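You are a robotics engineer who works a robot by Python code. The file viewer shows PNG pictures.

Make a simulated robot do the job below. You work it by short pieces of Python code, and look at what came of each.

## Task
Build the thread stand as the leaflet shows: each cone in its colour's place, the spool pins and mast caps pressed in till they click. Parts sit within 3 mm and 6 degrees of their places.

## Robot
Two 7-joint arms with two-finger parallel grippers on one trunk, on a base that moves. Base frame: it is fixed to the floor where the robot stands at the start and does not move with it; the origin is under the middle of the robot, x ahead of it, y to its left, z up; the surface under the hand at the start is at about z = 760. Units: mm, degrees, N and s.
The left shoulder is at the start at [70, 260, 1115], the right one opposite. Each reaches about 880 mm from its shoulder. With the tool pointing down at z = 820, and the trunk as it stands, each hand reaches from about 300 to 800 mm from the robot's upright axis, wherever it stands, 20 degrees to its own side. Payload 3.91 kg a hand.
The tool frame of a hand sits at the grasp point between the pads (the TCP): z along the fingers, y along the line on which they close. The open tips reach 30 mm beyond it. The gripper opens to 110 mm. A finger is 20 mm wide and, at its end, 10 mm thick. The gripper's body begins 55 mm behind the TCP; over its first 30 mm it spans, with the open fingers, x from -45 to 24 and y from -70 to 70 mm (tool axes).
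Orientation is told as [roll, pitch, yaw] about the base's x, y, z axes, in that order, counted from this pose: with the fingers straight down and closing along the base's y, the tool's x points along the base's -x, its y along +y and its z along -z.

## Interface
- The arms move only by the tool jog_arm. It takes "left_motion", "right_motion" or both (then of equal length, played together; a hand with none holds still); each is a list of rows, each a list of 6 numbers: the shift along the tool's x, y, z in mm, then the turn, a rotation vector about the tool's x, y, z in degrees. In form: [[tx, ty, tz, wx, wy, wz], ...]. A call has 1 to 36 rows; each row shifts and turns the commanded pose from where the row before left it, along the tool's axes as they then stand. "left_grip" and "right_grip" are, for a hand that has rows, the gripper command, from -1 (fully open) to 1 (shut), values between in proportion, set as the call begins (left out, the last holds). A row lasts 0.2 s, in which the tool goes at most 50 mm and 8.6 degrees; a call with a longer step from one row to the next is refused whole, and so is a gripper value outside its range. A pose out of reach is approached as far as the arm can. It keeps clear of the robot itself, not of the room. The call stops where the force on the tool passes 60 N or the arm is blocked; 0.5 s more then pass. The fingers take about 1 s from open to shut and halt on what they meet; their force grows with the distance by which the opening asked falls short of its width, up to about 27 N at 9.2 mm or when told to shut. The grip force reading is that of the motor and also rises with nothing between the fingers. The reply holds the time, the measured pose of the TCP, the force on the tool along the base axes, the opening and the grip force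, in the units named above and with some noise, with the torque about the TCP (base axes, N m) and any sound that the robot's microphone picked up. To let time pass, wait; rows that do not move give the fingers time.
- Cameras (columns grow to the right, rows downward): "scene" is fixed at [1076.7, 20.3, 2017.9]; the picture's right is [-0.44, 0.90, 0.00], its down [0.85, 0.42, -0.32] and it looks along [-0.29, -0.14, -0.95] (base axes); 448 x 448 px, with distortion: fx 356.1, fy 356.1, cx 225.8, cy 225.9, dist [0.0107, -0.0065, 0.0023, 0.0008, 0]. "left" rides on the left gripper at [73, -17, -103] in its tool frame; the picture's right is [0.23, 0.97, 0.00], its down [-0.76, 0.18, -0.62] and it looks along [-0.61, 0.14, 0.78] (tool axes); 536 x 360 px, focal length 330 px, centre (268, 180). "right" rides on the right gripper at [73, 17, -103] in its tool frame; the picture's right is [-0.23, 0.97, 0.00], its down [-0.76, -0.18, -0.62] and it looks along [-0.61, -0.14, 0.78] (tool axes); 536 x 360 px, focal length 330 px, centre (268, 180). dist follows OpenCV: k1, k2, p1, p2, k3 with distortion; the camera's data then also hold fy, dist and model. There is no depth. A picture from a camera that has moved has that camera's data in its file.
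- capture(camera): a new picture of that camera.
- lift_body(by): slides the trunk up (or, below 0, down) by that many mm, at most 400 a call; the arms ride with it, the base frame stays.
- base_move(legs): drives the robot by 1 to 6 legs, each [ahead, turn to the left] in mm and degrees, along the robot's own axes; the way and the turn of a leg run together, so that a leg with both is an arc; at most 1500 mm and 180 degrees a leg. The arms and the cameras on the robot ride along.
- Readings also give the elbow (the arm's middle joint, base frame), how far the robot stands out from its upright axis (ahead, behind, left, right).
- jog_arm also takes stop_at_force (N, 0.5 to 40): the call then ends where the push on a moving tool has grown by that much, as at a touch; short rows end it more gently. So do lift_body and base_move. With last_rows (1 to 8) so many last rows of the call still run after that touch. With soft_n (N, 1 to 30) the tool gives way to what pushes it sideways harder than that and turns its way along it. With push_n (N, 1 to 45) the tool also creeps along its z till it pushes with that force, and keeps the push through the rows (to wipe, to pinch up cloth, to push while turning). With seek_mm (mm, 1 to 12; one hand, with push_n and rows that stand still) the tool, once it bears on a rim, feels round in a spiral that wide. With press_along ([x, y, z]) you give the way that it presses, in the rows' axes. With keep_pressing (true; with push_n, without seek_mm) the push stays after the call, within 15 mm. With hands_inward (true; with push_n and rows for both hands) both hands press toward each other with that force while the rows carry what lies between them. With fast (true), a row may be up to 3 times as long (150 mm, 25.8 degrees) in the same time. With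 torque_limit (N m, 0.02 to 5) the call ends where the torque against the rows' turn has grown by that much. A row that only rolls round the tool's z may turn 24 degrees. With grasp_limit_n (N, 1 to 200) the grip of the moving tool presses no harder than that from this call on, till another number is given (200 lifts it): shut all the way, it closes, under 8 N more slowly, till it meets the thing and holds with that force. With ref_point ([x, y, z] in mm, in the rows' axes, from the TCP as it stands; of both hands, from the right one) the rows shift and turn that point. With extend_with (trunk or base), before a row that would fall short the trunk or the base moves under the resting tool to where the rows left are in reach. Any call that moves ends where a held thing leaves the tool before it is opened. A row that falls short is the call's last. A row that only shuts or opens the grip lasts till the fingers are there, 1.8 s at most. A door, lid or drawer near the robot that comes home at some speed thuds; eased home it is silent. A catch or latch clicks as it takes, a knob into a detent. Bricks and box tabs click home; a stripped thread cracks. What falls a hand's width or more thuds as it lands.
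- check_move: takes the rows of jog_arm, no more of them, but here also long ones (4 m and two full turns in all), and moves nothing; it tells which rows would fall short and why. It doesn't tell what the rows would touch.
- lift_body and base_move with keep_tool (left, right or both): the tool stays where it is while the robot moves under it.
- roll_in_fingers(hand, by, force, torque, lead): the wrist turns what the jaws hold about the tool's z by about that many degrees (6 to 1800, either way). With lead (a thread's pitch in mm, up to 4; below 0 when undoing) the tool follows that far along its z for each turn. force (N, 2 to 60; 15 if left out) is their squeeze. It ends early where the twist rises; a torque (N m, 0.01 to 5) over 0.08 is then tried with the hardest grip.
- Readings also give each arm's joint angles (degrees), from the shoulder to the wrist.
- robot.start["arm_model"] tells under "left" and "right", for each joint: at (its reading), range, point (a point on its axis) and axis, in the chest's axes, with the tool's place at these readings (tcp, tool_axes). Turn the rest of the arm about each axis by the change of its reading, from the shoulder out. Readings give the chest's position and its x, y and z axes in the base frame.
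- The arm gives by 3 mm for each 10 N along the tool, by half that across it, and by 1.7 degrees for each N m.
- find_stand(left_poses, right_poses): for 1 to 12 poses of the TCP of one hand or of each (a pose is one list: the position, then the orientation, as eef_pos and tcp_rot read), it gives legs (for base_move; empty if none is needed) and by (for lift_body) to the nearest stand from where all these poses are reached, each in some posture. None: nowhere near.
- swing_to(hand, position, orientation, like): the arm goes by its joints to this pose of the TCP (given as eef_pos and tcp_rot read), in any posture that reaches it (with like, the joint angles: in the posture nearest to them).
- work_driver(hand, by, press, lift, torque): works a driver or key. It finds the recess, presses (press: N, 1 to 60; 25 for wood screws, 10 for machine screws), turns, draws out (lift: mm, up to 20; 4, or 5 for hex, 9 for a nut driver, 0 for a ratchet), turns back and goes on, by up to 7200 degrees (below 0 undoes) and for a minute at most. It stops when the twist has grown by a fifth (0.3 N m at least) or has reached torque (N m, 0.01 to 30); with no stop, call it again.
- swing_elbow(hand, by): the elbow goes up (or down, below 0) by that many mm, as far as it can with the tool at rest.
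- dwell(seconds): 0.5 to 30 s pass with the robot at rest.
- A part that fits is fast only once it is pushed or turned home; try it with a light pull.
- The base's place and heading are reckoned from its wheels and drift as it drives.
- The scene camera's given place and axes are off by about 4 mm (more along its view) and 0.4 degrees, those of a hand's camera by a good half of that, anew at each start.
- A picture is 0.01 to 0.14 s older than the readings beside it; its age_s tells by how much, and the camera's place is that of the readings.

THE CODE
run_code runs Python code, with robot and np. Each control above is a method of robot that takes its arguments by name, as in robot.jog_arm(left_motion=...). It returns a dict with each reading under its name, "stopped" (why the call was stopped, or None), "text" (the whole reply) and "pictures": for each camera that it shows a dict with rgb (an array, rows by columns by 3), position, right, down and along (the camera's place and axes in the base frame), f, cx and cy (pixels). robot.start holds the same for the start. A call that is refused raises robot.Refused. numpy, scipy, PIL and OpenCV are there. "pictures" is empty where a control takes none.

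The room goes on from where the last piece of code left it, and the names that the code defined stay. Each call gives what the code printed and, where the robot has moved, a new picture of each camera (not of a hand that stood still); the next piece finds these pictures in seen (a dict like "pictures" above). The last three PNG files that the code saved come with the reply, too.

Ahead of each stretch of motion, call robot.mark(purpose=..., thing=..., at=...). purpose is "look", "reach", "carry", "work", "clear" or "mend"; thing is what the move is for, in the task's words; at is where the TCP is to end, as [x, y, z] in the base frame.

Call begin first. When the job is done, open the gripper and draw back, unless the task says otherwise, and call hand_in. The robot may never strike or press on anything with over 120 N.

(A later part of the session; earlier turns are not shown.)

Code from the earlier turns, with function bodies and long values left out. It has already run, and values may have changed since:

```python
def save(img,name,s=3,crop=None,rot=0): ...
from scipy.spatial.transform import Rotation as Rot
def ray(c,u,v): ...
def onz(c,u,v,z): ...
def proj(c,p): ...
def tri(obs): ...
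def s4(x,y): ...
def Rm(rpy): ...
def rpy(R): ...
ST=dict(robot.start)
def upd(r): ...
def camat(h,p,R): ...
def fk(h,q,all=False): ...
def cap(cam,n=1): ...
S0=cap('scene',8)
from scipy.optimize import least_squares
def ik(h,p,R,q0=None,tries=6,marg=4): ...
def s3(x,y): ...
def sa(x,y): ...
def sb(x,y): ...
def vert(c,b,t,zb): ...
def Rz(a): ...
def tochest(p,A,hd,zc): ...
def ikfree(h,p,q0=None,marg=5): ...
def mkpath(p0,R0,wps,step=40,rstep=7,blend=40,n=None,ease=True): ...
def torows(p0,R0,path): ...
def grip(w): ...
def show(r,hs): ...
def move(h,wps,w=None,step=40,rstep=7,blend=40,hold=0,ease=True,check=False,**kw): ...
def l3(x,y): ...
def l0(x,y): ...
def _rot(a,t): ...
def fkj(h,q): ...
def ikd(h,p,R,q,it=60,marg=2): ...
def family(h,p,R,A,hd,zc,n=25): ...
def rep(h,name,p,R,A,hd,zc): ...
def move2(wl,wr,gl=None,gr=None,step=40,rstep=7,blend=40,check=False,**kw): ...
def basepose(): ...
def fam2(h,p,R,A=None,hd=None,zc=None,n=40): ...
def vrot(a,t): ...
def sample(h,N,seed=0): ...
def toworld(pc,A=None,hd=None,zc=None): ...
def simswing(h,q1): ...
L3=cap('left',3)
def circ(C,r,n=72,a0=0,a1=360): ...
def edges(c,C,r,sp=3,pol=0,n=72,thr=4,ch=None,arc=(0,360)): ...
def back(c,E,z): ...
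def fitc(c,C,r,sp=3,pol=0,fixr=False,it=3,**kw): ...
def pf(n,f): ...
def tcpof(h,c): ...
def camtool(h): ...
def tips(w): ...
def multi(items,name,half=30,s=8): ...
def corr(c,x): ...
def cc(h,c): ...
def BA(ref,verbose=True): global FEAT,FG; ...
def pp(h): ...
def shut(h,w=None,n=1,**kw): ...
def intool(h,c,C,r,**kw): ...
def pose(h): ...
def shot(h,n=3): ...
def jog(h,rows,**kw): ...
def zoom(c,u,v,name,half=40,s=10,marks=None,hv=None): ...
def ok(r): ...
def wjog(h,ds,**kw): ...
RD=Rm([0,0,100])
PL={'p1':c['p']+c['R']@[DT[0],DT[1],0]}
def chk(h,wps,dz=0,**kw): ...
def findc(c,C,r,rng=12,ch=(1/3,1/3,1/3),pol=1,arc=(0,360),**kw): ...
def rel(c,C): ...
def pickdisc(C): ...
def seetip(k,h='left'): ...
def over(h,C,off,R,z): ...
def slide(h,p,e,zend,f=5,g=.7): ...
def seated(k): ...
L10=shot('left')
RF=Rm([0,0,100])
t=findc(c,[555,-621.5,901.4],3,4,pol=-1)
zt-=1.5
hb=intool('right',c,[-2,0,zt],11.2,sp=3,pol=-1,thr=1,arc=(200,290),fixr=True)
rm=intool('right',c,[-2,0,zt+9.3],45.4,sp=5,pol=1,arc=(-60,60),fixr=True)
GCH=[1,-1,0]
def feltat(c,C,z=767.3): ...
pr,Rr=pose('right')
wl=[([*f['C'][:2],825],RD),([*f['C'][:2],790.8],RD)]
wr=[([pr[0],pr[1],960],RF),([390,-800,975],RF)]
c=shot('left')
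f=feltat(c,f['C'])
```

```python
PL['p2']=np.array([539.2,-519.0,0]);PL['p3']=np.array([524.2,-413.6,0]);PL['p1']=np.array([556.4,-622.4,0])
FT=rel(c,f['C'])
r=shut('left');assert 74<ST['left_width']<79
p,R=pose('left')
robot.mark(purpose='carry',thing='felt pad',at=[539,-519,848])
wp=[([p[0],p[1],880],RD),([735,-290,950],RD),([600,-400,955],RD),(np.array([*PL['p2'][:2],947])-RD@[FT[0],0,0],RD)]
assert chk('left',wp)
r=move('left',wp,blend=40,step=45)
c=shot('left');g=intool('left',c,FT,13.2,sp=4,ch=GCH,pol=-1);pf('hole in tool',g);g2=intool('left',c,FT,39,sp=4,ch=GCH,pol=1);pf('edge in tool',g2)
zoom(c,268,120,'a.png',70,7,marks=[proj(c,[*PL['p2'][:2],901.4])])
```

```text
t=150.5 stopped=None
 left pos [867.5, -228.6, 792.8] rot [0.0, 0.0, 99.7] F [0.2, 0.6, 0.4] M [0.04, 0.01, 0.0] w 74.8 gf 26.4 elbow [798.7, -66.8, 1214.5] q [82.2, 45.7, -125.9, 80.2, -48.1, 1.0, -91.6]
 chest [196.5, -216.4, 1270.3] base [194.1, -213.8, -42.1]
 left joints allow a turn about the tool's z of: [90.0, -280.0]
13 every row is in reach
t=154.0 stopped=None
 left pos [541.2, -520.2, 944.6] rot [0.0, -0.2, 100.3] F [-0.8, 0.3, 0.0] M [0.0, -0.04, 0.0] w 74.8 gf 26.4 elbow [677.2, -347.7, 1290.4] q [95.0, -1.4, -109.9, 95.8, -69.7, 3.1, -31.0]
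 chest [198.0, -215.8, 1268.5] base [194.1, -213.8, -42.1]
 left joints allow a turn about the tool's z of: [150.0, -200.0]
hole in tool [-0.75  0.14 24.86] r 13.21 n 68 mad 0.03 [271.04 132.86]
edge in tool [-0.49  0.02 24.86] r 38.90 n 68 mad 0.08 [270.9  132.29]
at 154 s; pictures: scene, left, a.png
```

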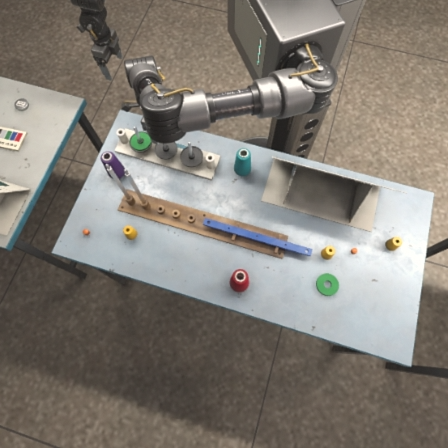

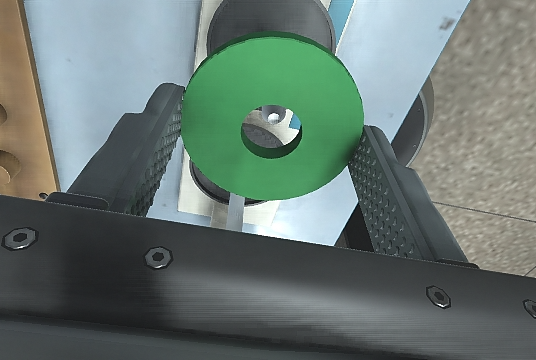

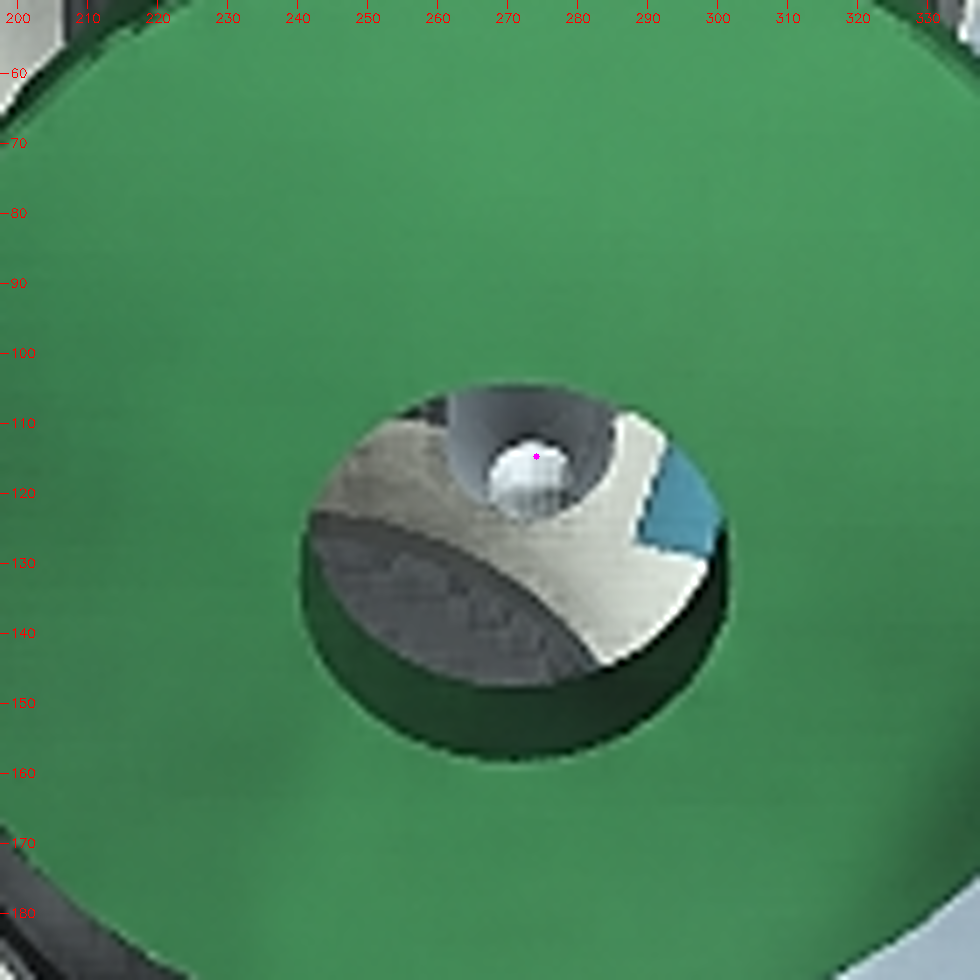

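```python
def lowerfelt(c,k,FT,uv=None):
    t=fitc(c,onz(c,*uv,901.4),3,2,pol=-1,fixr=True) if uv else findc(c,[*PL[k][:2],901.4],3,5,pol=-1);pf('tip',t);d=rel(c,t['C']);e=d[:2]-FT[:2];print('e',e)
    assert np.abs(e).max()<6
    dz=c['p'][2]-851
    r=jog('left',[[e[0]*.6,e[1]*.6,dz*.1],[e[0]*.4,e[1]*.4,dz*.25],[0,0,dz*.28],[0,0,dz*.22],[0,0,dz*.1],[0,0,dz*.05]])
    return centre(FT)
def centre(FT):
    c=shot('left');zt=c['p'][2]-815.3
    rm=intool('left',c,[FT[0],FT[1],zt+9.3],45.4,sp=7,pol=1,arc=(-60,60),fixr=True);pf('rim',rm)
    hb=intool('left',c,[*rm['C'][:2],zt],11.2,sp=2,pol=-1,thr=1,arc=(60,300),fixr=True);pf('hub',hb)
    im=(np.clip(c['rgb'].astype(float)*1.3,0,255)).astype(np.uint8);zoom(dict(rgb=im),270,90,'a.png',90,6,marks=[rm['E'],hb['E']])
    print(c['p']);return c,rm,hb
FT=np.array([-.6,.05,24.86])
c,rm,hb=lowerfelt(c,'p2',FT,(273,118))
```

```text
tip [ 538.55 -517.05  901.4 ] r 3.00 n 47 mad 0.07 [273.64 118.6 ]
e [-2.67  2.07]
t=155.4 stopped=None
 left pos [537.5, -518.6, 850.2] rot [-0.1, 0.1, 100.2] F [0.6, -0.6, -0.2] M [-0.03, 0.0, 0.01] w 74.8 gf 26.8 elbow [667.1, -352.5, 1220.9] q [84.8, -3.2, -116.1, 88.3, -64.1, -4.6, -36.3]
 chest [197.6, -216.3, 1268.4] base [194.1, -213.8, -42.1]
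 left joints allow a turn about the tool's z of: [150.0, -210.0]
rim [ 0.09 -0.74 44.61] r 45.40 n 68 mad 0.06 [269.39 109.73]
hub [ 0.76 -0.94 35.31] r 11.20 n 43 mad 0.16 [269.34 117.72]
[ 537.81 -518.83  850.61]
at 155 s; pictures: scene, left, a.png
```

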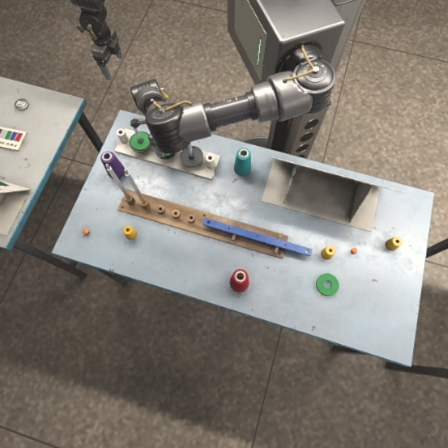

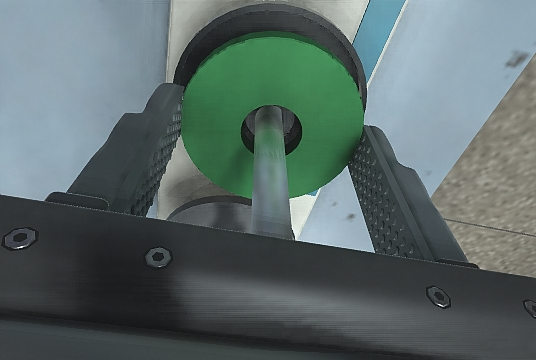

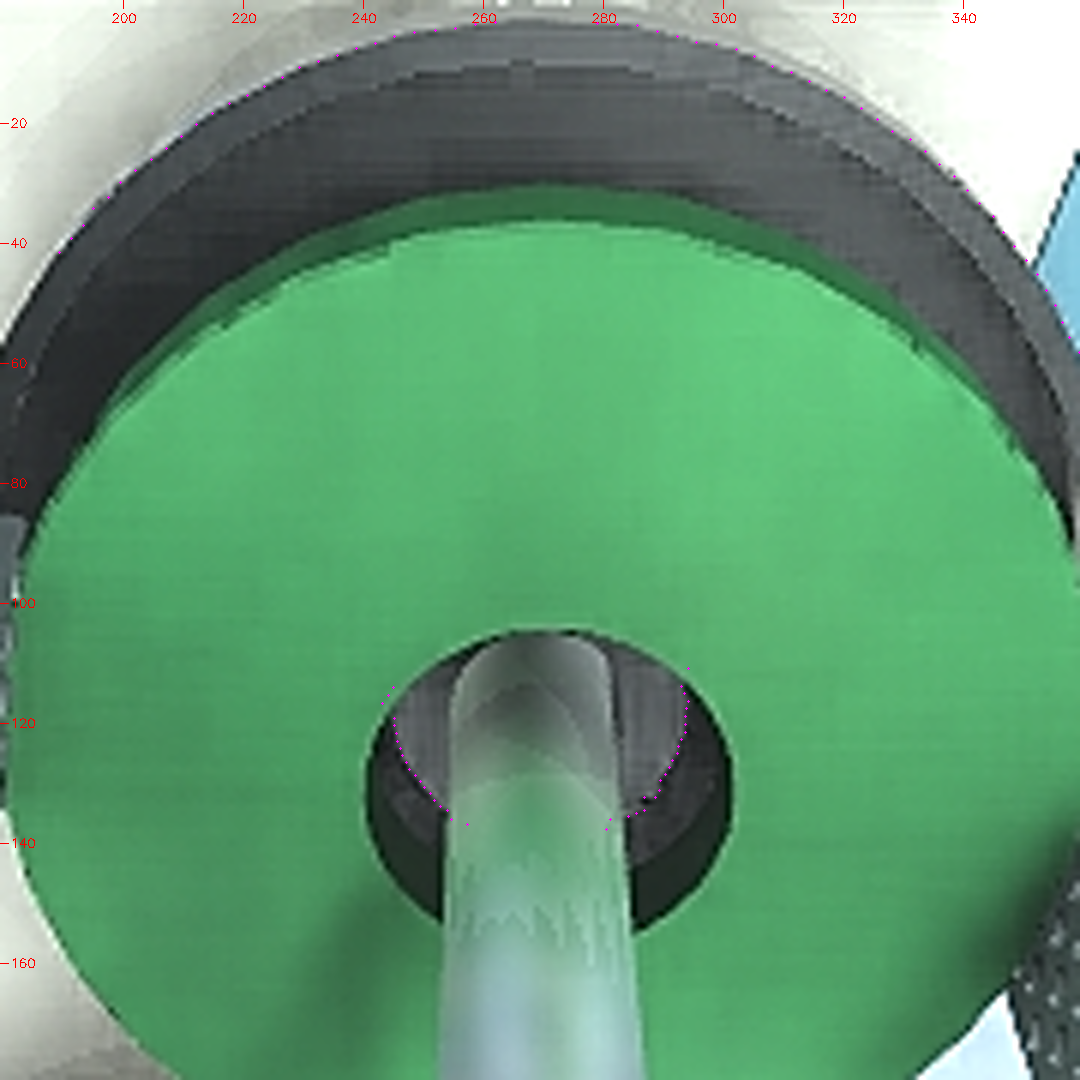

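```python
def finishfelt(c,rm,hb,FT):
    e=(rm['C'][:2]+hb['C'][:2])/2-FT[:2];dz=c['p'][2]-847.6
    r=jog('left',[[e[0],e[1],dz*.4],[0,0,dz*.6]],stop_at_force=4)
    c,rm,hb=centre(FT);e=(rm['C'][:2]+hb['C'][:2])/2-FT[:2];print('left over',e)
    if np.linalg.norm(e)<1.1:
        robot.mark(purpose='clear',thing='felt pad',at=[*c['p'][:2].round(),950])
        r=shut('left',94);c=shot('left');zoom(c,270,110,'a.png',110,4)
        f=fitc(c,[*(c['p']+c['R']@hb['C'])[:2],810.5],39,6,ch=GCH,pol=1);print('felt at z 810.5',rel(c,f['C']),f['r'],f['mad'])
finishfelt(c,rm,hb,FT)
```

```text
t=156.2 stopped=None
 left pos [539.1, -518.4, 848.3] rot [-0.1, 0.1, 100.3] F [0.3, 0.1, -0.6] M [0.0, -0.01, 0.0] w 74.8 gf 26.9 elbow [668.9, -352.1, 1218.3] q [84.5, -3.2, -116.3, 87.7, -63.9, -4.6, -36.7]
 chest [197.8, -216.2, 1268.5] base [194.1, -213.8, -42.1]
 left joints allow a turn about the tool's z of: [150.0, -210.0]
rim [-0.99  0.49 41.52] r 45.40 n 72 mad 0.05 [271.43 115.31]
hub [-0.07  0.25 32.22] r 11.20 n 54 mad 0.16 [271.54 123.16]
[ 539.28 -518.16  847.52]
left over [0.07 0.32]
t=157.0 stopped=None
 left pos [539.0, -518.6, 848.1] rot [-0.1, 0.1, 100.3] F [-0.1, 0.2, 0.1] M [0.0, -0.03, -0.02] w 93.9 gf 0.0 elbow [668.9, -352.1, 1218.3] q [84.5, -3.2, -116.3, 87.5, -63.9, -4.5, -36.8]
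 chest [197.7, -216.2, 1268.5] base [194.1, -213.8, -42.1]
 left joints allow a turn about the tool's z of: [150.0, -210.0]
felt at z 810.5 [-0.69  0.02 36.83] 38.93767572159119 0.12106027574970568
at 157 s; pictures: scene, left, a.png
```

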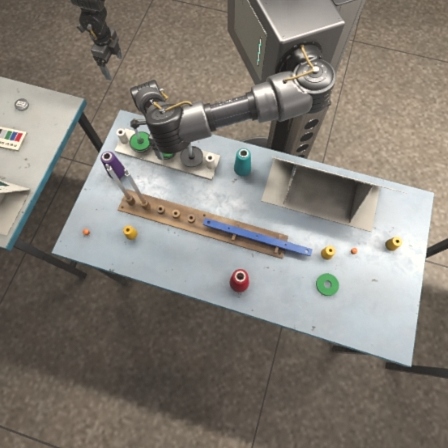

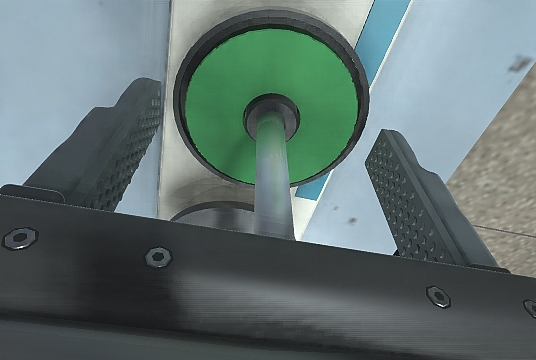

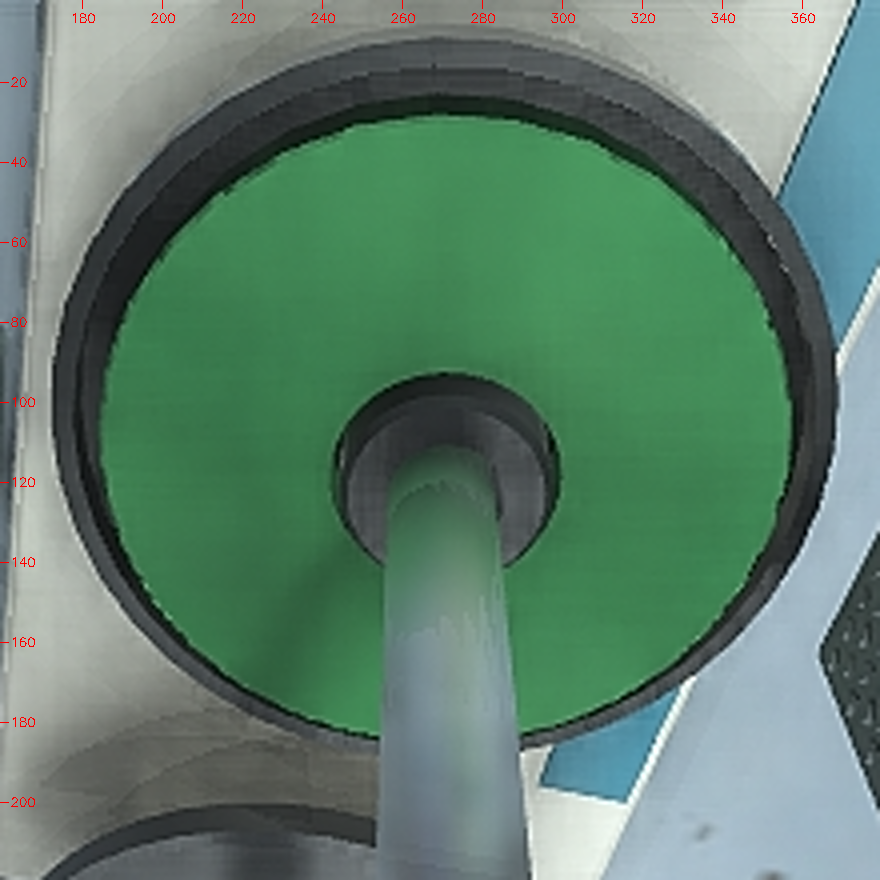

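```python
p,R=pose('left')
robot.mark(purpose='reach',thing='felt pad',at=[738,239,792])
wp=[([p[0],p[1],962],RD),([615,-390,960],RD),([735,-290,950],RD),([810,-80,945],RD),([775,170,915],RD),([738,239,890],RD),([738,239,845],RD)]
assert chk('left',wp+[([738,239,791],RD)])
r=move('left',wp,w=102,blend=24,step=45)
c=shot('left');L12=c;f=feltat(c,[738,239]);d=rel(c,f['C']);dz=c['p'][2]-792
assert abs(f['r']-13.2)<.4
r=jog('left',[[d[0]*.45,d[1]*.45,dz*.2],[d[0]*.45,d[1]*.45,dz*.35],[d[0]*.1,d[1]*.1,dz*.3],[0,0,dz*.15]])
c=shot('left');f=feltat(c,f['C']);print(c['p'])
```

```text
24 every row is in reach
t=162.3 stopped=None
 left pos [737.8, 240.7, 848.4] rot [0.0, -0.2, 99.7] F [-0.2, 0.4, 0.8] M [0.01, 0.0, 0.01] w 101.5 gf 0.0 elbow [557.2, 287.1, 1256.7] q [88.0, 114.9, -125.3, 95.4, -53.1, -2.5, -148.9]
 chest [197.3, -216.2, 1271.2] base [194.1, -213.8, -42.1]
 left joints allow a turn about the tool's z of: [30.0, -330.0]
felt hole [737.32 240.65 767.3 ] r 13.14 n 72 mad 0.04 [271.62  81.02]
felt edge [737.35 240.5  767.3 ] r 38.86 n 72 mad 0.08 [271.67  80.77]
in tool [-0.31  0.71 81.54]
t=163.5 stopped=None
 left pos [738.1, 238.5, 791.1] rot [0.0, -0.2, 99.8] F [0.0, -0.1, -0.1] M [-0.03, 0.02, 0.01] w 101.5 gf 0.0 elbow [588.4, 271.2, 1233.5] q [98.2, 109.5, -146.2, 88.2, -41.6, -1.6, -148.8]
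 chest [197.9, -216.5, 1275.4] base [194.1, -213.8, -42.1]
 left joints allow a turn about the tool's z of: [30.0, -340.0]
felt hole [736.94 240.01 767.3 ] r 13.23 n 72 mad 0.03 [273.52 136.4 ]
felt edge [737.03 239.76 767.3 ] r 38.97 n 72 mad 0.07 [273.57 135.88]
in tool [-1.29  1.35 23.25]
[738.51 238.89 790.55]
at 164 s; pictures: scene, left
```

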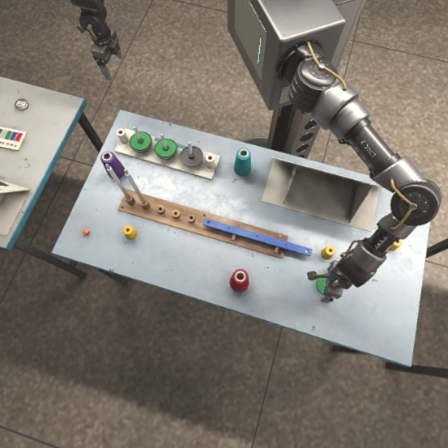

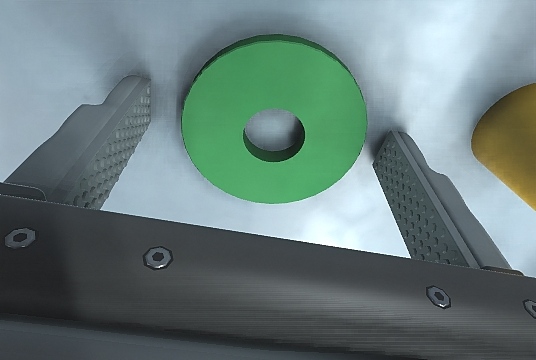

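```python
FT=rel(c,f['C'])
r=shut('left');assert 73.5<ST['left_width']<79
p,R=pose('left')
robot.mark(purpose='carry',thing='felt pad',at=[524,-414,848])
wp=[([p[0],p[1],880],RD),([785,120,925],RD),([810,-80,950],RD),([735,-290,955],RD),(np.array([*PL['p3'][:2],947])-RD@[FT[0],0,0],RD)]
assert chk('left',wp)
r=move('left',wp,blend=40,step=45)
c=shot('left');g=intool('left',c,[FT[0],0,FT[2]],13.2,sp=4,ch=GCH,pol=-1);pf('hole in tool',g);g2=intool('left',c,g['C'],39,sp=4,ch=GCH,pol=1);pf('edge in tool',g2)
FT=(g['C']+g2['C'])/2
t=findc(c,[*PL['p3'][:2],901.4],3,6,pol=-1);pf('tip',t)
zoom(c,268,120,'a.png',50,7,marks=[t['E']])
```

```text
t=164.7 stopped=None
 left pos [738.2, 238.6, 791.0] rot [0.1, -0.2, 99.8] F [-0.2, -0.5, 0.6] M [0.01, 0.0, 0.04] w 71.1 gf 27.1 elbow [588.4, 271.2, 1233.5] q [98.2, 109.4, -146.3, 88.1, -41.6, -1.4, -148.8]
 chest [197.7, -216.4, 1275.4] base [194.1, -213.8, -42.1]
 left joints allow a turn about the tool's z of: [30.0, -340.0]
Traceback (most recent call last):
  File "code67", line 3, in <module>
    r=shut('left');assert 73.5<ST['left_width']<79
                          ^^^^^^^^^^^^^^^^^^^^^^^^
AssertionError
at 165 s; pictures: scene, left
```

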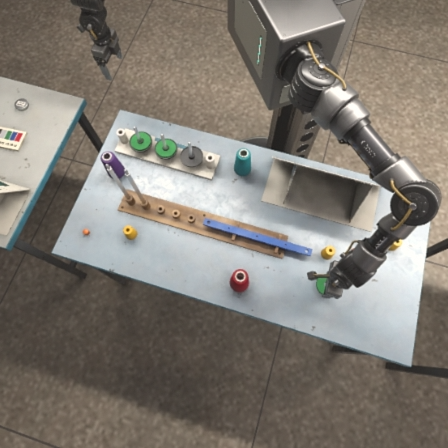

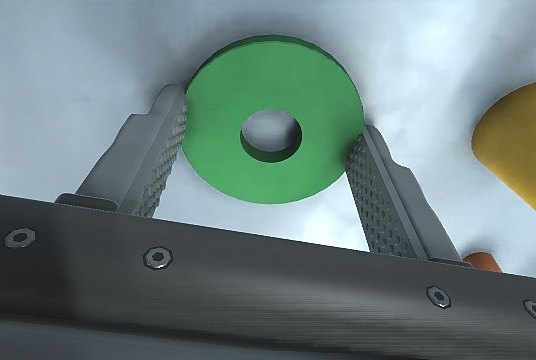

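```python
p,R=pose('left')
robot.mark(purpose='carry',thing='felt pad',at=[524,-414,848])
wp=[([p[0],p[1],880],RD),([785,120,925],RD),([810,-80,950],RD),([735,-290,955],RD),(np.array([*PL['p3'][:2],947])-RD@[FT[0],0,0],RD)]
assert chk('left',wp)
r=move('left',wp,blend=40,step=42)
c=shot('left');g=intool('left',c,[FT[0],0,FT[2]],13.2,sp=4,ch=GCH,pol=-1);pf('hole in tool',g);g2=intool('left',c,g['C'],39,sp=4,ch=GCH,pol=1);pf('edge in tool',g2)
FT=(g['C']+g2['C'])/2
t=findc(c,[*PL['p3'][:2],901.4],3,6,pol=-1);pf('tip',t)
zoom(c,268,120,'a.png',50,7,marks=[t['E']])
```

```text
20 every row is in reach
t=169.5 stopped=None
 left pos [523.3, -417.1, 947.1] rot [0.0, 0.0, 100.3] F [-0.7, -0.2, -0.4] M [0.0, -0.03, 0.0] w 71.1 gf 27.6 elbow [714.1, -313.4, 1302.8] q [95.9, 6.3, -111.8, 121.5, -69.0, -5.7, -14.8]
 chest [197.4, -217.0, 1274.9] base [194.1, -213.8, -42.1]
 left joints allow a turn about the tool's z of: [160.0, -180.0]
hole in tool [ 1.8  -0.66 23.25] r 12.50 n 72 mad 0.08 [270.6  129.27]
edge in tool [ 5.66 -1.36 23.25] r 35.34 n 33 mad 0.12 [271.06 120.95]
tip [ 523.46 -413.56  901.4 ] r 2.99 n 72 mad 0.07 [269.17 115.98]
at 170 s; pictures: scene, left, a.png
```

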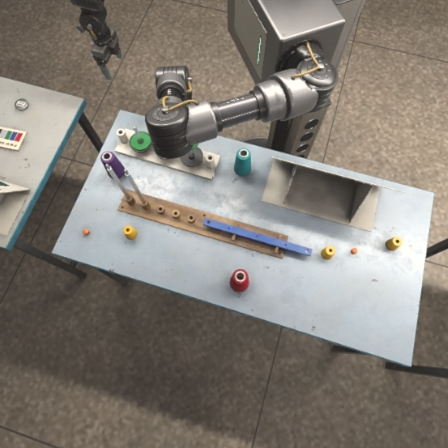

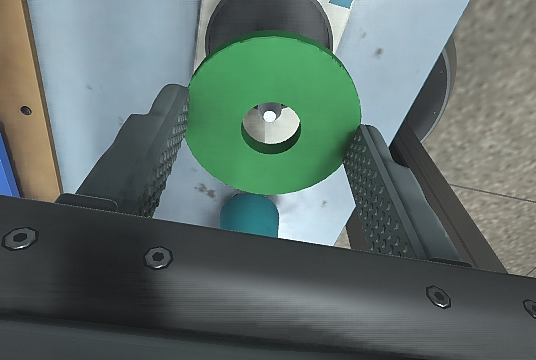

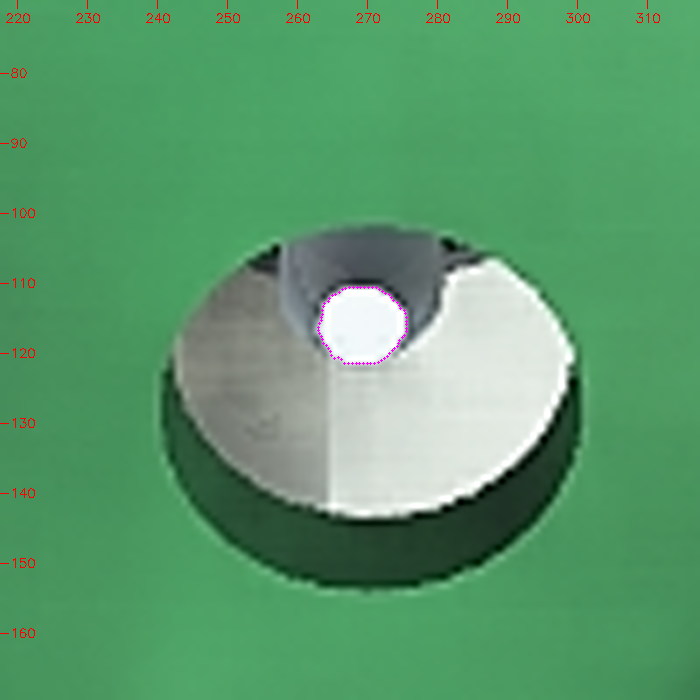

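```python
def fit3d(c,rings,x0,it=4,sp=5):
    """rings: (r,dz,ch,pol,arc); x: centre xyz + tilt about x,y (deg). c in any frame"""
    x=np.array(x0,float)
    def local(x):
        Rl=Rot.from_rotvec(np.radians([x[3],x[4],0])).as_matrix();d=dict(c)
        d['position']=Rl.T@(c['position']-x[:3])
        for k in ['right','down','along']: d[k]=Rl.T@c[k]
        return d
    for k in range(it):
        lc=local(x);Es=[edges(lc,[0,0,dz],r,sp if k<2 else 2,pol,ch=ch,arc=arc,thr=3) for r,dz,ch,pol,arc in rings]
        def res(x):
            lc=local(x);return np.concatenate([np.linalg.norm(back(lc,E,rg[1])[:,:2],axis=1)-rg[0] for E,rg in zip(Es,rings)])
        s=least_squares(res,x,loss='cauchy',f_scale=.3);x=s.x
    return x,np.median(np.abs(s.fun)),Es
def tcam(h,c): ct=cc(h,camtool(h));ct['rgb']=c['rgb'];return ct
FR=[(38.92,0,GCH,1,(0,360)),(13.2,0,GCH,-1,(0,360))]
x,m,Es=fit3d(tcam('left',c),FR,[0,0,26,0,3],sp=8);print(x,m)
zoom(c,270,115,'a.png',110,5,marks=Es)
```

```text
[-1.19  0.08 28.71  0.44  2.01] 0.07867079826786227
at 170 s; pictures: a.png
```

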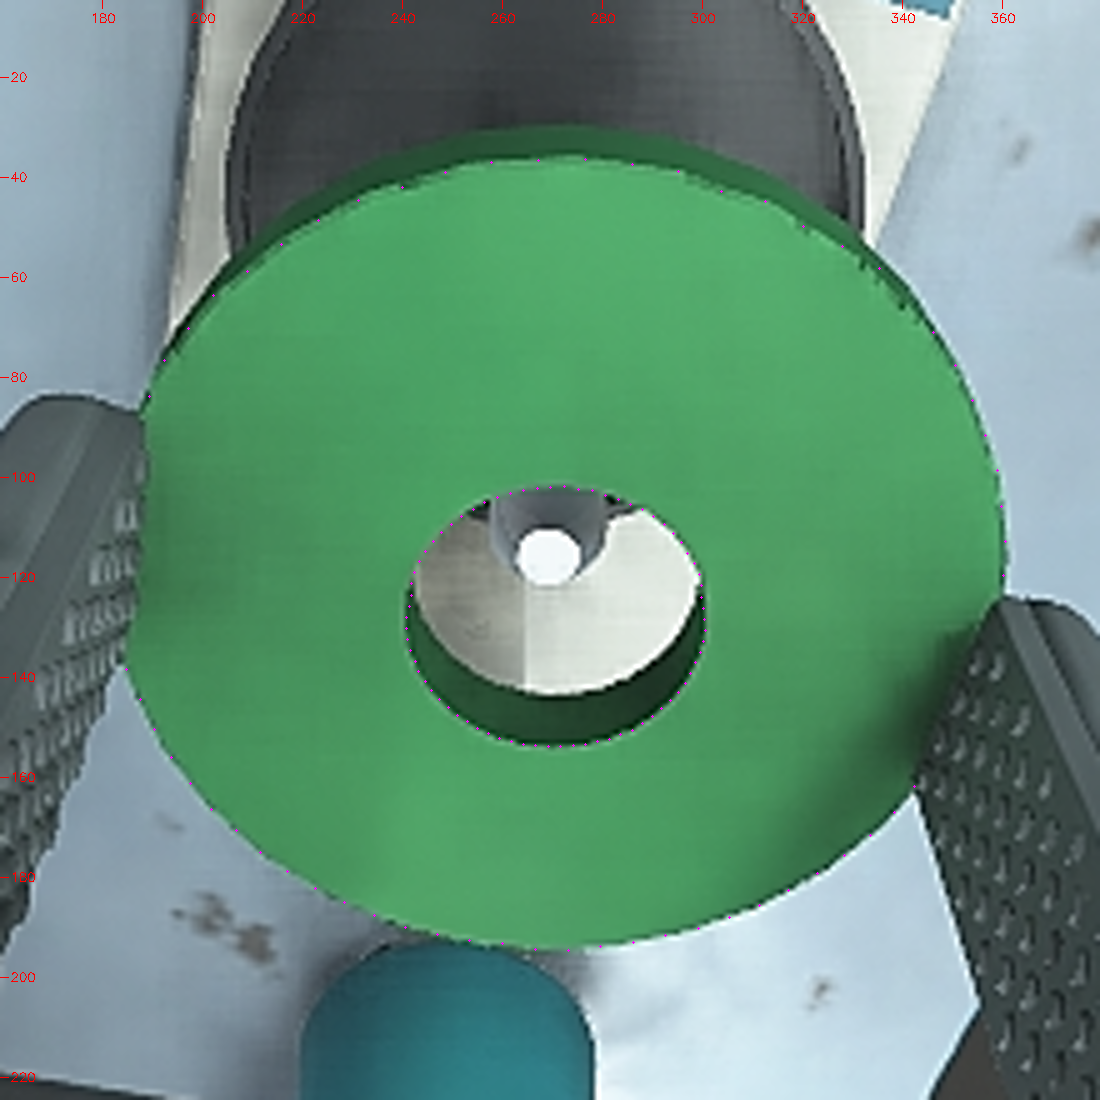

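```python
FT=np.array([-1.2,.1,28.7]);d=rel(c,t['C']);e=d[:2]-FT[:2];print(e)
dz=c['p'][2]-856
r=jog('left',[[e[0]*.7,e[1]*.7,dz*.08],[e[0]*.3,e[1]*.3,dz*.2],[0,0,dz*.27],[0,0,dz*.25],[0,0,dz*.14],[0,0,dz*.06]])
c,rm,hb=centre(FT)
x,m,Es=fit3d(tcam('left',c),FR,[-1.2,0,28.7,0,2],sp=5);print(x,m)
```

```text
[-2.57 -0.06]
t=171.1 stopped=None
 left pos [523.8, -413.6, 855.0] rot [0.1, 0.0, 100.3] F [0.6, 0.0, 0.3] M [-0.01, 0.05, -0.01] w 71.1 gf 26.7 elbow [709.3, -307.7, 1222.4] q [84.3, 5.7, -117.9, 112.3, -65.4, -15.7, -23.2]
 chest [197.6, -216.7, 1274.9] base [194.1, -213.8, -42.1]
 left joints allow a turn about the tool's z of: [150.0, -190.0]
rim [-0.96  1.   48.89] r 45.40 n 72 mad 0.07 [272.36 108.38]
hub [ 0.    0.68 39.59] r 11.20 n 44 mad 0.23 [272.37 115.46]
[ 524.58 -413.96  854.89]
[-1.27  0.08 28.82  0.29  1.96] 0.07616957719053907
at 171 s; pictures: scene, left, a.png
```

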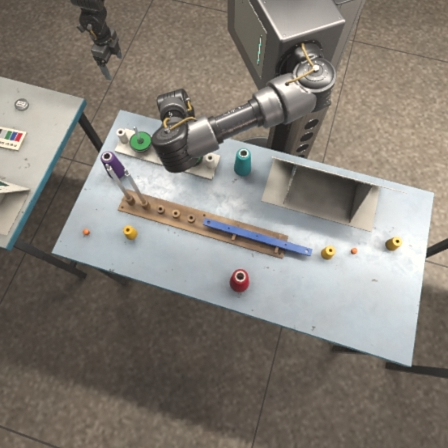

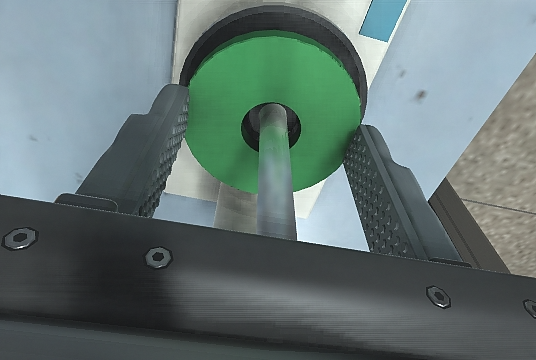

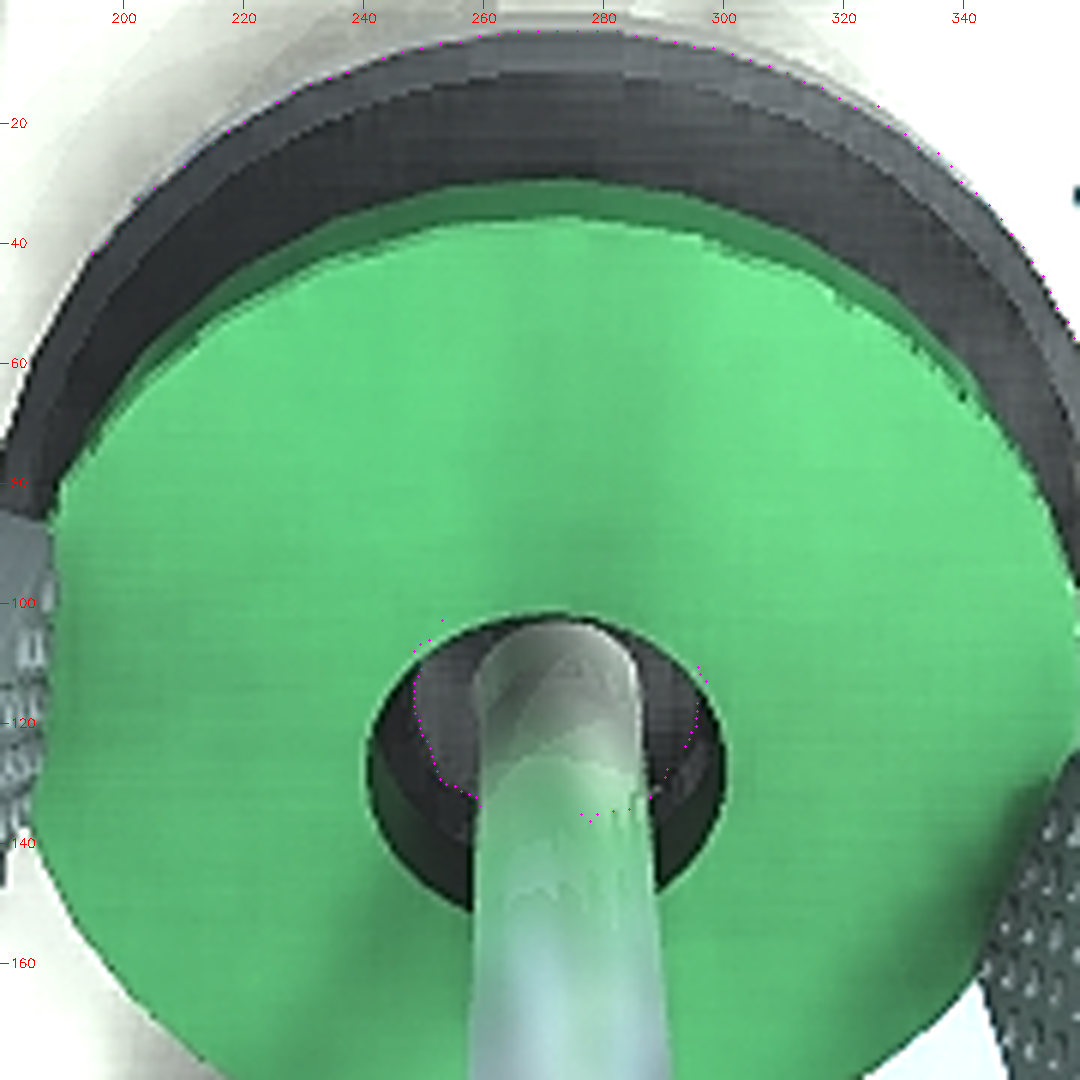

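```python
r=jog('left',[[.4,.6,1.5],[0,0,2.5],[0,0,2.5]],stop_at_force=3)
assert r['stopped'] is None
robot.mark(purpose='clear',thing='felt pad',at=[524,-414,950])
r=shut('left',90);c=shot('left')
x,m,Es=fit3d(tcam('left',c),FR[:1],[-1,0,38,0,0],sp=5);print(x,m,'felt top z',c['p'][2]-x[2]);zoom(c,270,110,'a.png',110,4,marks=Es)
```

```text
t=172.1 stopped=None
 left pos [523.9, -415.0, 848.5] rot [0.0, 0.0, 100.3] F [0.6, 0.4, 0.7] M [0.03, -0.01, 0.01] w 71.1 gf 27.0 elbow [709.5, -313.1, 1218.9] q [83.6, 5.5, -118.2, 111.4, -65.1, -16.1, -23.9]
 chest [197.6, -216.7, 1274.9] base [194.1, -213.8, -42.1]
 left joints allow a turn about the tool's z of: [150.0, -200.0]
t=172.7 stopped=None
 left pos [524.1, -415.2, 848.3] rot [0.0, 0.0, 100.3] F [0.0, 0.5, -0.8] M [0.01, -0.01, 0.01] w 90.1 gf 0.1 elbow [709.5, -313.1, 1218.9] q [83.6, 5.5, -118.3, 111.3, -65.1, -16.1, -24.0]
 chest [197.6, -216.7, 1274.9] base [194.1, -213.8, -42.1]
 left joints allow a turn about the tool's z of: [150.0, -200.0]
[-0.99  0.05 38.18  0.57  0.59] 0.05288144801897232 felt top z 810.0505605569097
at 173 s; pictures: scene, left, a.png
```

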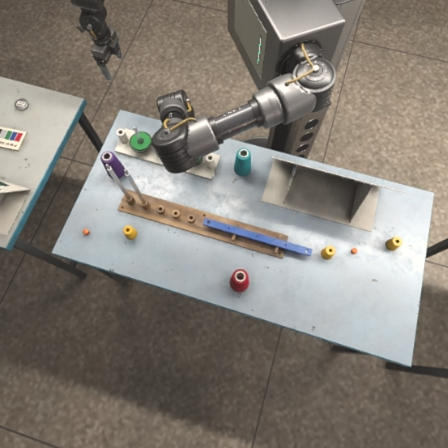

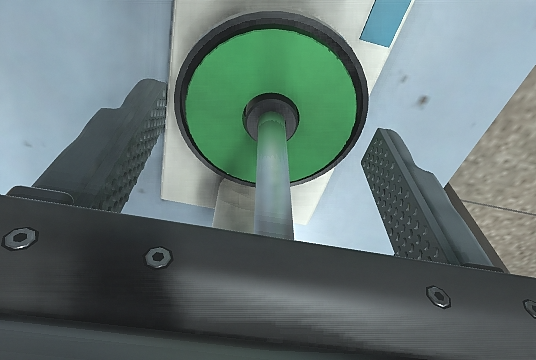

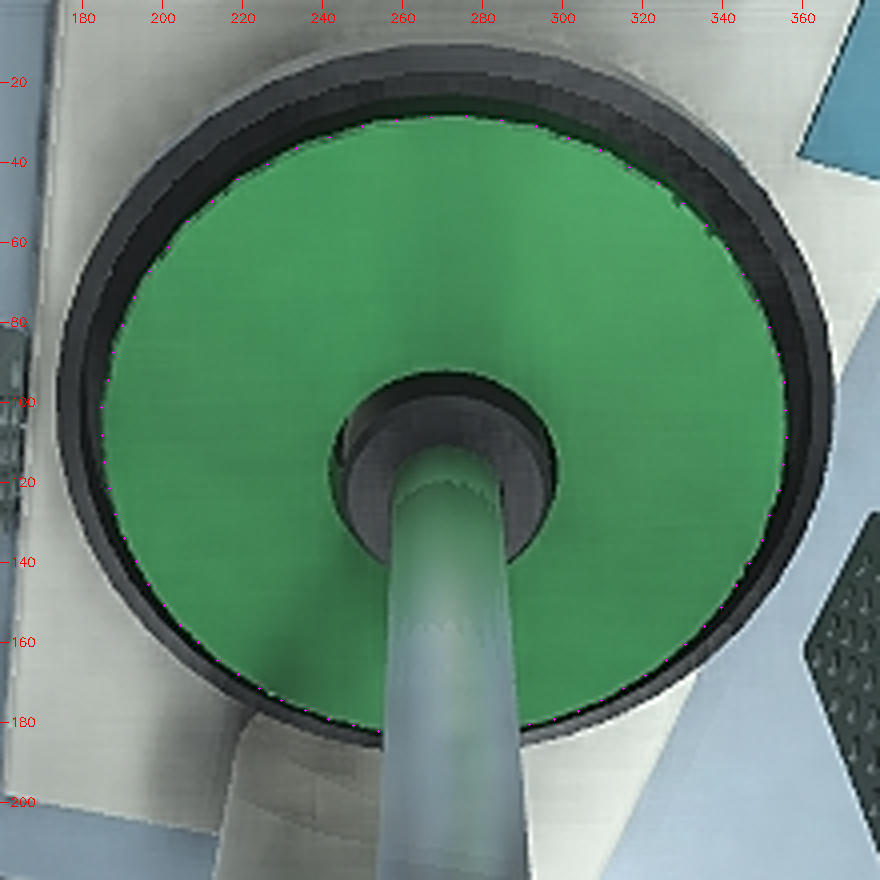

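```python
prs=[(sa(533,183),[555.5,-622.4,795.5]),(sa(731,241),[539.3,-519,795.5]),(sa(934,300),[523.5,-414.5,795.5]),(sa(1080,300),[512,-338,836]),
(sa(642,622),[759.9,-420.5,893]),(sa(770,657),[749.4,-360,893]),(sa(905,695),[739.8,-301.3,893]),(sa(219,626),[816,-647.6,767]),(sa(938,1103),[868.3,-228,767]),
(sa(632,1043),[905.5,-363,776.5]),(sb(481,1281),[864,113,776.5]),(sb(1238,1178),[675,386,776.5]),(sb(861,1155),[737.2,240.3,767]),(sa(1069,818),[729.3,-233,792]),(sb(692,888),[669.7,125.7,792]),(sa(422,878),[885.5,-472,812])]
s=least_squares(lambda x:np.r_[np.concatenate([proj(corr(S0,x),p)-uv for uv,p in prs])/.3,x/[12,12,12,.7,.7,.7]],np.zeros(6));SC=s.x;print(SC,np.abs(s.fun[:-6]*.3).max(),np.std(s.fun[:-6]*.3))
SS=corr(S0,SC)
for n,uv,z in [('leaf top left',sb(1497,430),1032),('leaf top right',sb(430,137),1032),('plate',sb(1215,733),761),('y2',sb(884,883),812),('y3',sb(1420,810),812),('cap2',sb(1074,884),775),('cap1',sa(86,893),775),('red',sb(162,1090),878),('teal',sa(1349,265),878),('purple',sa(256,288),878),('sockR',sa(363,97),836),('mast1',sa(255,357),1062),('mast2',sa(405,403),1062)]: print(n,onz(SS,*uv,z))
print(vert(SS,sa(450,655),sa(255,357),767),vert(SS,sa(570,688),sa(405,403),767))
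print('y3 tri',tri([(SS,*sb(1420,810)),(L10,537,235)]),'y2',tri([(SS,*sb(884,883)),(cc('left',L3),233.5,209)]))
def segd(a,b,c_,d):
    t=np.linspace(0,1,40)[:,None];X=a+(b-a)*t;Y=np.array(c_)+(np.array(d)-c_)*t;return np.linalg.norm(X[:,None]-Y[None],axis=2).min()
LT=(onz(SS,*sb(1497,430),1032),onz(SS,*sb(430,137),1032))
def clear(h,p,R,seg,zc=None,hd=None,A=None):
    A0,h0,z0=basepose();f,e=family(h,p,R,A or A0,h0 if hd is None else hd,zc or z0,40);print(np.round(p),rpy(R).round(),'err %.0f'%e);last=[]
    for q,pts in f:
        if q[2]>-60 or any(np.abs(q-l).max()<12 for l in last):continue
        last.append(q);print('   ',q.round(),'elbow',pts[3].round(),'upper %.0f fore %.0f j5 %.0f j6 %.0f'%(segd(pts[1],pts[3],*seg),segd(pts[3],pts[4],*seg),segd(pts[4],pts[4],*seg),segd(pts[5],pts[5],*seg)))
def lean(yaw,a): return Rm([0,0,yaw])@Rot.from_euler('y',a,degrees=True).as_matrix()
for R in [lean(180,0),lean(200,-20),lean(220,-25)]: clear('left',(497,397,816),R,LT)
clear('left',(637,195,816),lean(180,0),LT)
for zc in [1220,1200]: clear('left',(885.5,-472,816),lean(180,0),([769,-477,760],[769,-477,1062]),zc=zc)
```

```text
[ 0.66 -0.87  1.21 -0.45 -0.4  -0.23] 0.8530971800520321 0.2904830737550566
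leaf top left [ 449.24  304.62 1032.  ]
leaf top right [ 514.69 -102.34 1032.  ]
plate [481.44 314.15 761.  ]
y2 [635.08 197.28 812.  ]
y3 [499.01 393.54 812.  ]
cap2 [583.8  278.49 775.  ]
cap1 [ 957.14 -623.21  775.  ]
red [869.69 -39.57 878.  ]
teal [ 460.86 -225.69  878.  ]
purple [ 692.42 -662.66  878.  ]
sockR [ 567.67 -698.36  836.  ]
mast1 [ 779.2  -536.67 1062.  ]
mast2 [ 770.39 -475.95 1062.  ]
(array([ 780.09, -539.49,  767.  ]), array([ 778.23, -538.5 , 1058.86])) (array([ 769.09, -479.89,  767.  ]), array([ 768.28, -479.4 , 1055.37]))
y3 tri (array([498.14, 396.62, 809.56]), [np.float64(2.3), np.float64(2.3)]) y2 (array([633.58, 198.14, 807.08]), [np.float64(0.3), np.float64(0.3)])
[497 397 816] [  0.   0. 180.] err 0
    [  85.  140. -145.   86.  -32.    7. -100.] elbow [ 387.  311. 1274.] upper 250 fore 108 j5 109 j6 107
    [-56.  82. -87.  83.  52.  -0. -49.] elbow [ 617.  254. 1225.] upper 221 fore 116 j5 116 j6 107
    [ -31.   81. -118.   82.   58.   -4.  -46.] elbow [ 625.  245. 1207.] upper 212 fore 120 j5 120 j6 107
    [ -19.   79. -134.   81.   62.   -6.  -43.] elbow [ 629.  239. 1194.] upper 205 fore 122 j5 123 j6 107
[497 397 816] [   0.  -20. -160.] err 0
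    [  95.  130. -145.   69.  -60.   16.  -86.] elbow [ 456.  308. 1231.] upper 199 fore 146 j5 176 j6 162
    [-54.  84. -80.  74.  37.  26. -24.] elbow [ 629.  246. 1229.] upper 223 fore 152 j5 152 j6 162
    [ -29.   83. -112.   73.   44.   24.  -20.] elbow [ 635.  240. 1215.] upper 217 fore 155 j5 156 j6 162
    [ -16.   82. -129.   72.   49.   22.  -16.] elbow [ 639.  235. 1204.] upper 212 fore 157 j5 158 j6 162
    [ 104.  136. -133.   63.  -76.    3.  -97.] elbow [ 429.  303. 1193.] upper 162 fore 127 j5 184 j6 162
    [  -6.   79. -145.   70.   55.   19.  -12.] elbow [ 642.  229. 1190.] upper 205 fore 160 j5 163 j6 162
[497 397 816] [   0.  -25. -140.] err 0
    [-56.  77. -80.  61.  50.  38.   4.] elbow [ 596.  263. 1208.] upper 208 fore 156 j5 168 j6 186
    [ 107.  129. -145.   48.  -76.   22.  -86.] elbow [ 473.  298. 1187.] upper 157 fore 136 j5 206 j6 186
    [ -32.   73. -123.   52.   71.   27.   20.] elbow [ 595.  253. 1170.] upper 182 fore 158 j5 186 j6 186
    [ -26.   70. -138.   47.   79.   19.   26.] elbow [ 591.  249. 1153.] upper 170 fore 156 j5 196 j6 186
[637 195 816] [  0.   0. 180.] err 0
    [  27.  102. -114.  113.   -4.  -13.  -52.] elbow [ 647.  235. 1314.] upper 253 fore 187 j5 187 j6 170
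    [-19. 101. -79. 113.   8. -13. -48.] elbow [ 688.  200. 1312.] upper 252 fore 188 j5 188 j6 170
    [  42.  104. -123.  113.   -9.  -13.  -54.] elbow [ 630.  247. 1312.] upper 253 fore 187 j5 187 j6 170
    [-33. 102. -69. 113.  12. -13. -46.] elbow [ 699.  188. 1309.] upper 251 fore 188 j5 188 j6 170
    [  73.  112. -138.  113.  -27.  -14.  -59.] elbow [ 567.  282. 1290.] upper 249 fore 187 j5 187 j6 170
    [  91.  122. -139.  112.  -44.  -17.  -64.] elbow [ 509.  301. 1249.] upper 224 fore 175 j5 187 j6 170
    [ 103.  130. -136.  111.  -59.  -20.  -69.] elbow [ 465.  303. 1202.] upper 170 fore 146 j5 187 j6 170
    [ 116.  138. -130.  109.  -76.  -25.  -73.] elbow [ 430.  288. 1140.] upper 111 fore 97 j5 188 j6 170
[ 886. -472.  816.] [  0.   0. 180.] err 0
    [  87.    6. -145.   37.  -46.   38.    1.] elbow [ 715. -302. 1173.] upper 214 fore 62 j5 69 j6 117
    [  80.    2. -134.   18.  -62.   37.  -19.] elbow [ 690. -321. 1136.] upper 190 fore 52 j5 73 j6 117
    [  76.   -3. -144.    5.  -62.   49.  -20.] elbow [ 663. -336. 1104.] upper 182 fore 31 j5 63 j6 117
[ 886. -472.  816.] [  0.   0. 180.] err 0
    [  90.    7. -145.   42.  -47.   38.    2.] elbow [ 721. -298. 1174.] upper 217 fore 64 j5 69 j6 116
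    [  83.    5. -128.   23.  -66.   31.  -20.] elbow [ 703. -314. 1137.] upper 192 fore 60 j5 80 j6 116
    [  78.   -3. -141.    4.  -67.   47.  -25.] elbow [ 664. -340. 1097.] upper 176 fore 31 j5 68 j6 117
at 173 s; pictures: none, as the robot has not moved
```

```python
p,R=pose('left');RH=Rm([0,0,130])
robot.mark(purpose='reach',thing='cone holder',at=[634,197,815])
wp=[([p[0],p[1],962],RD),([735,-290,950],RD),([810,-80,945],RH),([740,130,915],RH),([634,197,872],RH)]
assert chk('left',wp+[([634,197,812],RH)])
r=move('left',wp,w=66,blend=24,step=45)
YCH=[.5,.5,-1]
c=shot('left');L13=c
f=findc(c,[634,197,809],6.5,10,ch=(.5,.5,0),pol=1);pf('hole',f);g=fitc(c,f['C'],17,4,thr=2);pf('top',g)
b=fitc(c,[*f['C'][:2],759.5],21,4,ch=YCH,pol=-1,arc=(250,370));pf('foot',b)
zoom(c,268,90,'a.png',60,8,marks=[f['E'],g['E'],b['E']])
```

```text
22 every row is in reach
t=177.9 stopped=None
 left pos [634.8, 198.5, 871.2] rot [-0.1, 0.3, 129.5] F [-0.1, 0.3, 0.0] M [0.03, 0.03, 0.0] w 66.1 gf 0.1 elbow [474.4, 309.3, 1269.5] q [85.6, 128.1, -123.1, 119.3, -55.7, -14.5, -112.6]
 chest [197.8, -215.8, 1271.4] base [194.1, -213.8, -42.1]
 left joints allow a turn about the tool's z of: [60.0, -280.0]
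hole [633.95 198.47 809.  ] r 6.54 n 72 mad 0.05 [271.81  96.91]
top [633.75 198.62 809.  ] r 16.27 n 67 mad 0.12 [271.81  97.36]
foot [634.32 198.24 759.5 ] r 21.80 n 72 mad 0.04 [271.2   63.62]
at 178 s; pictures: scene, left, a.png
```

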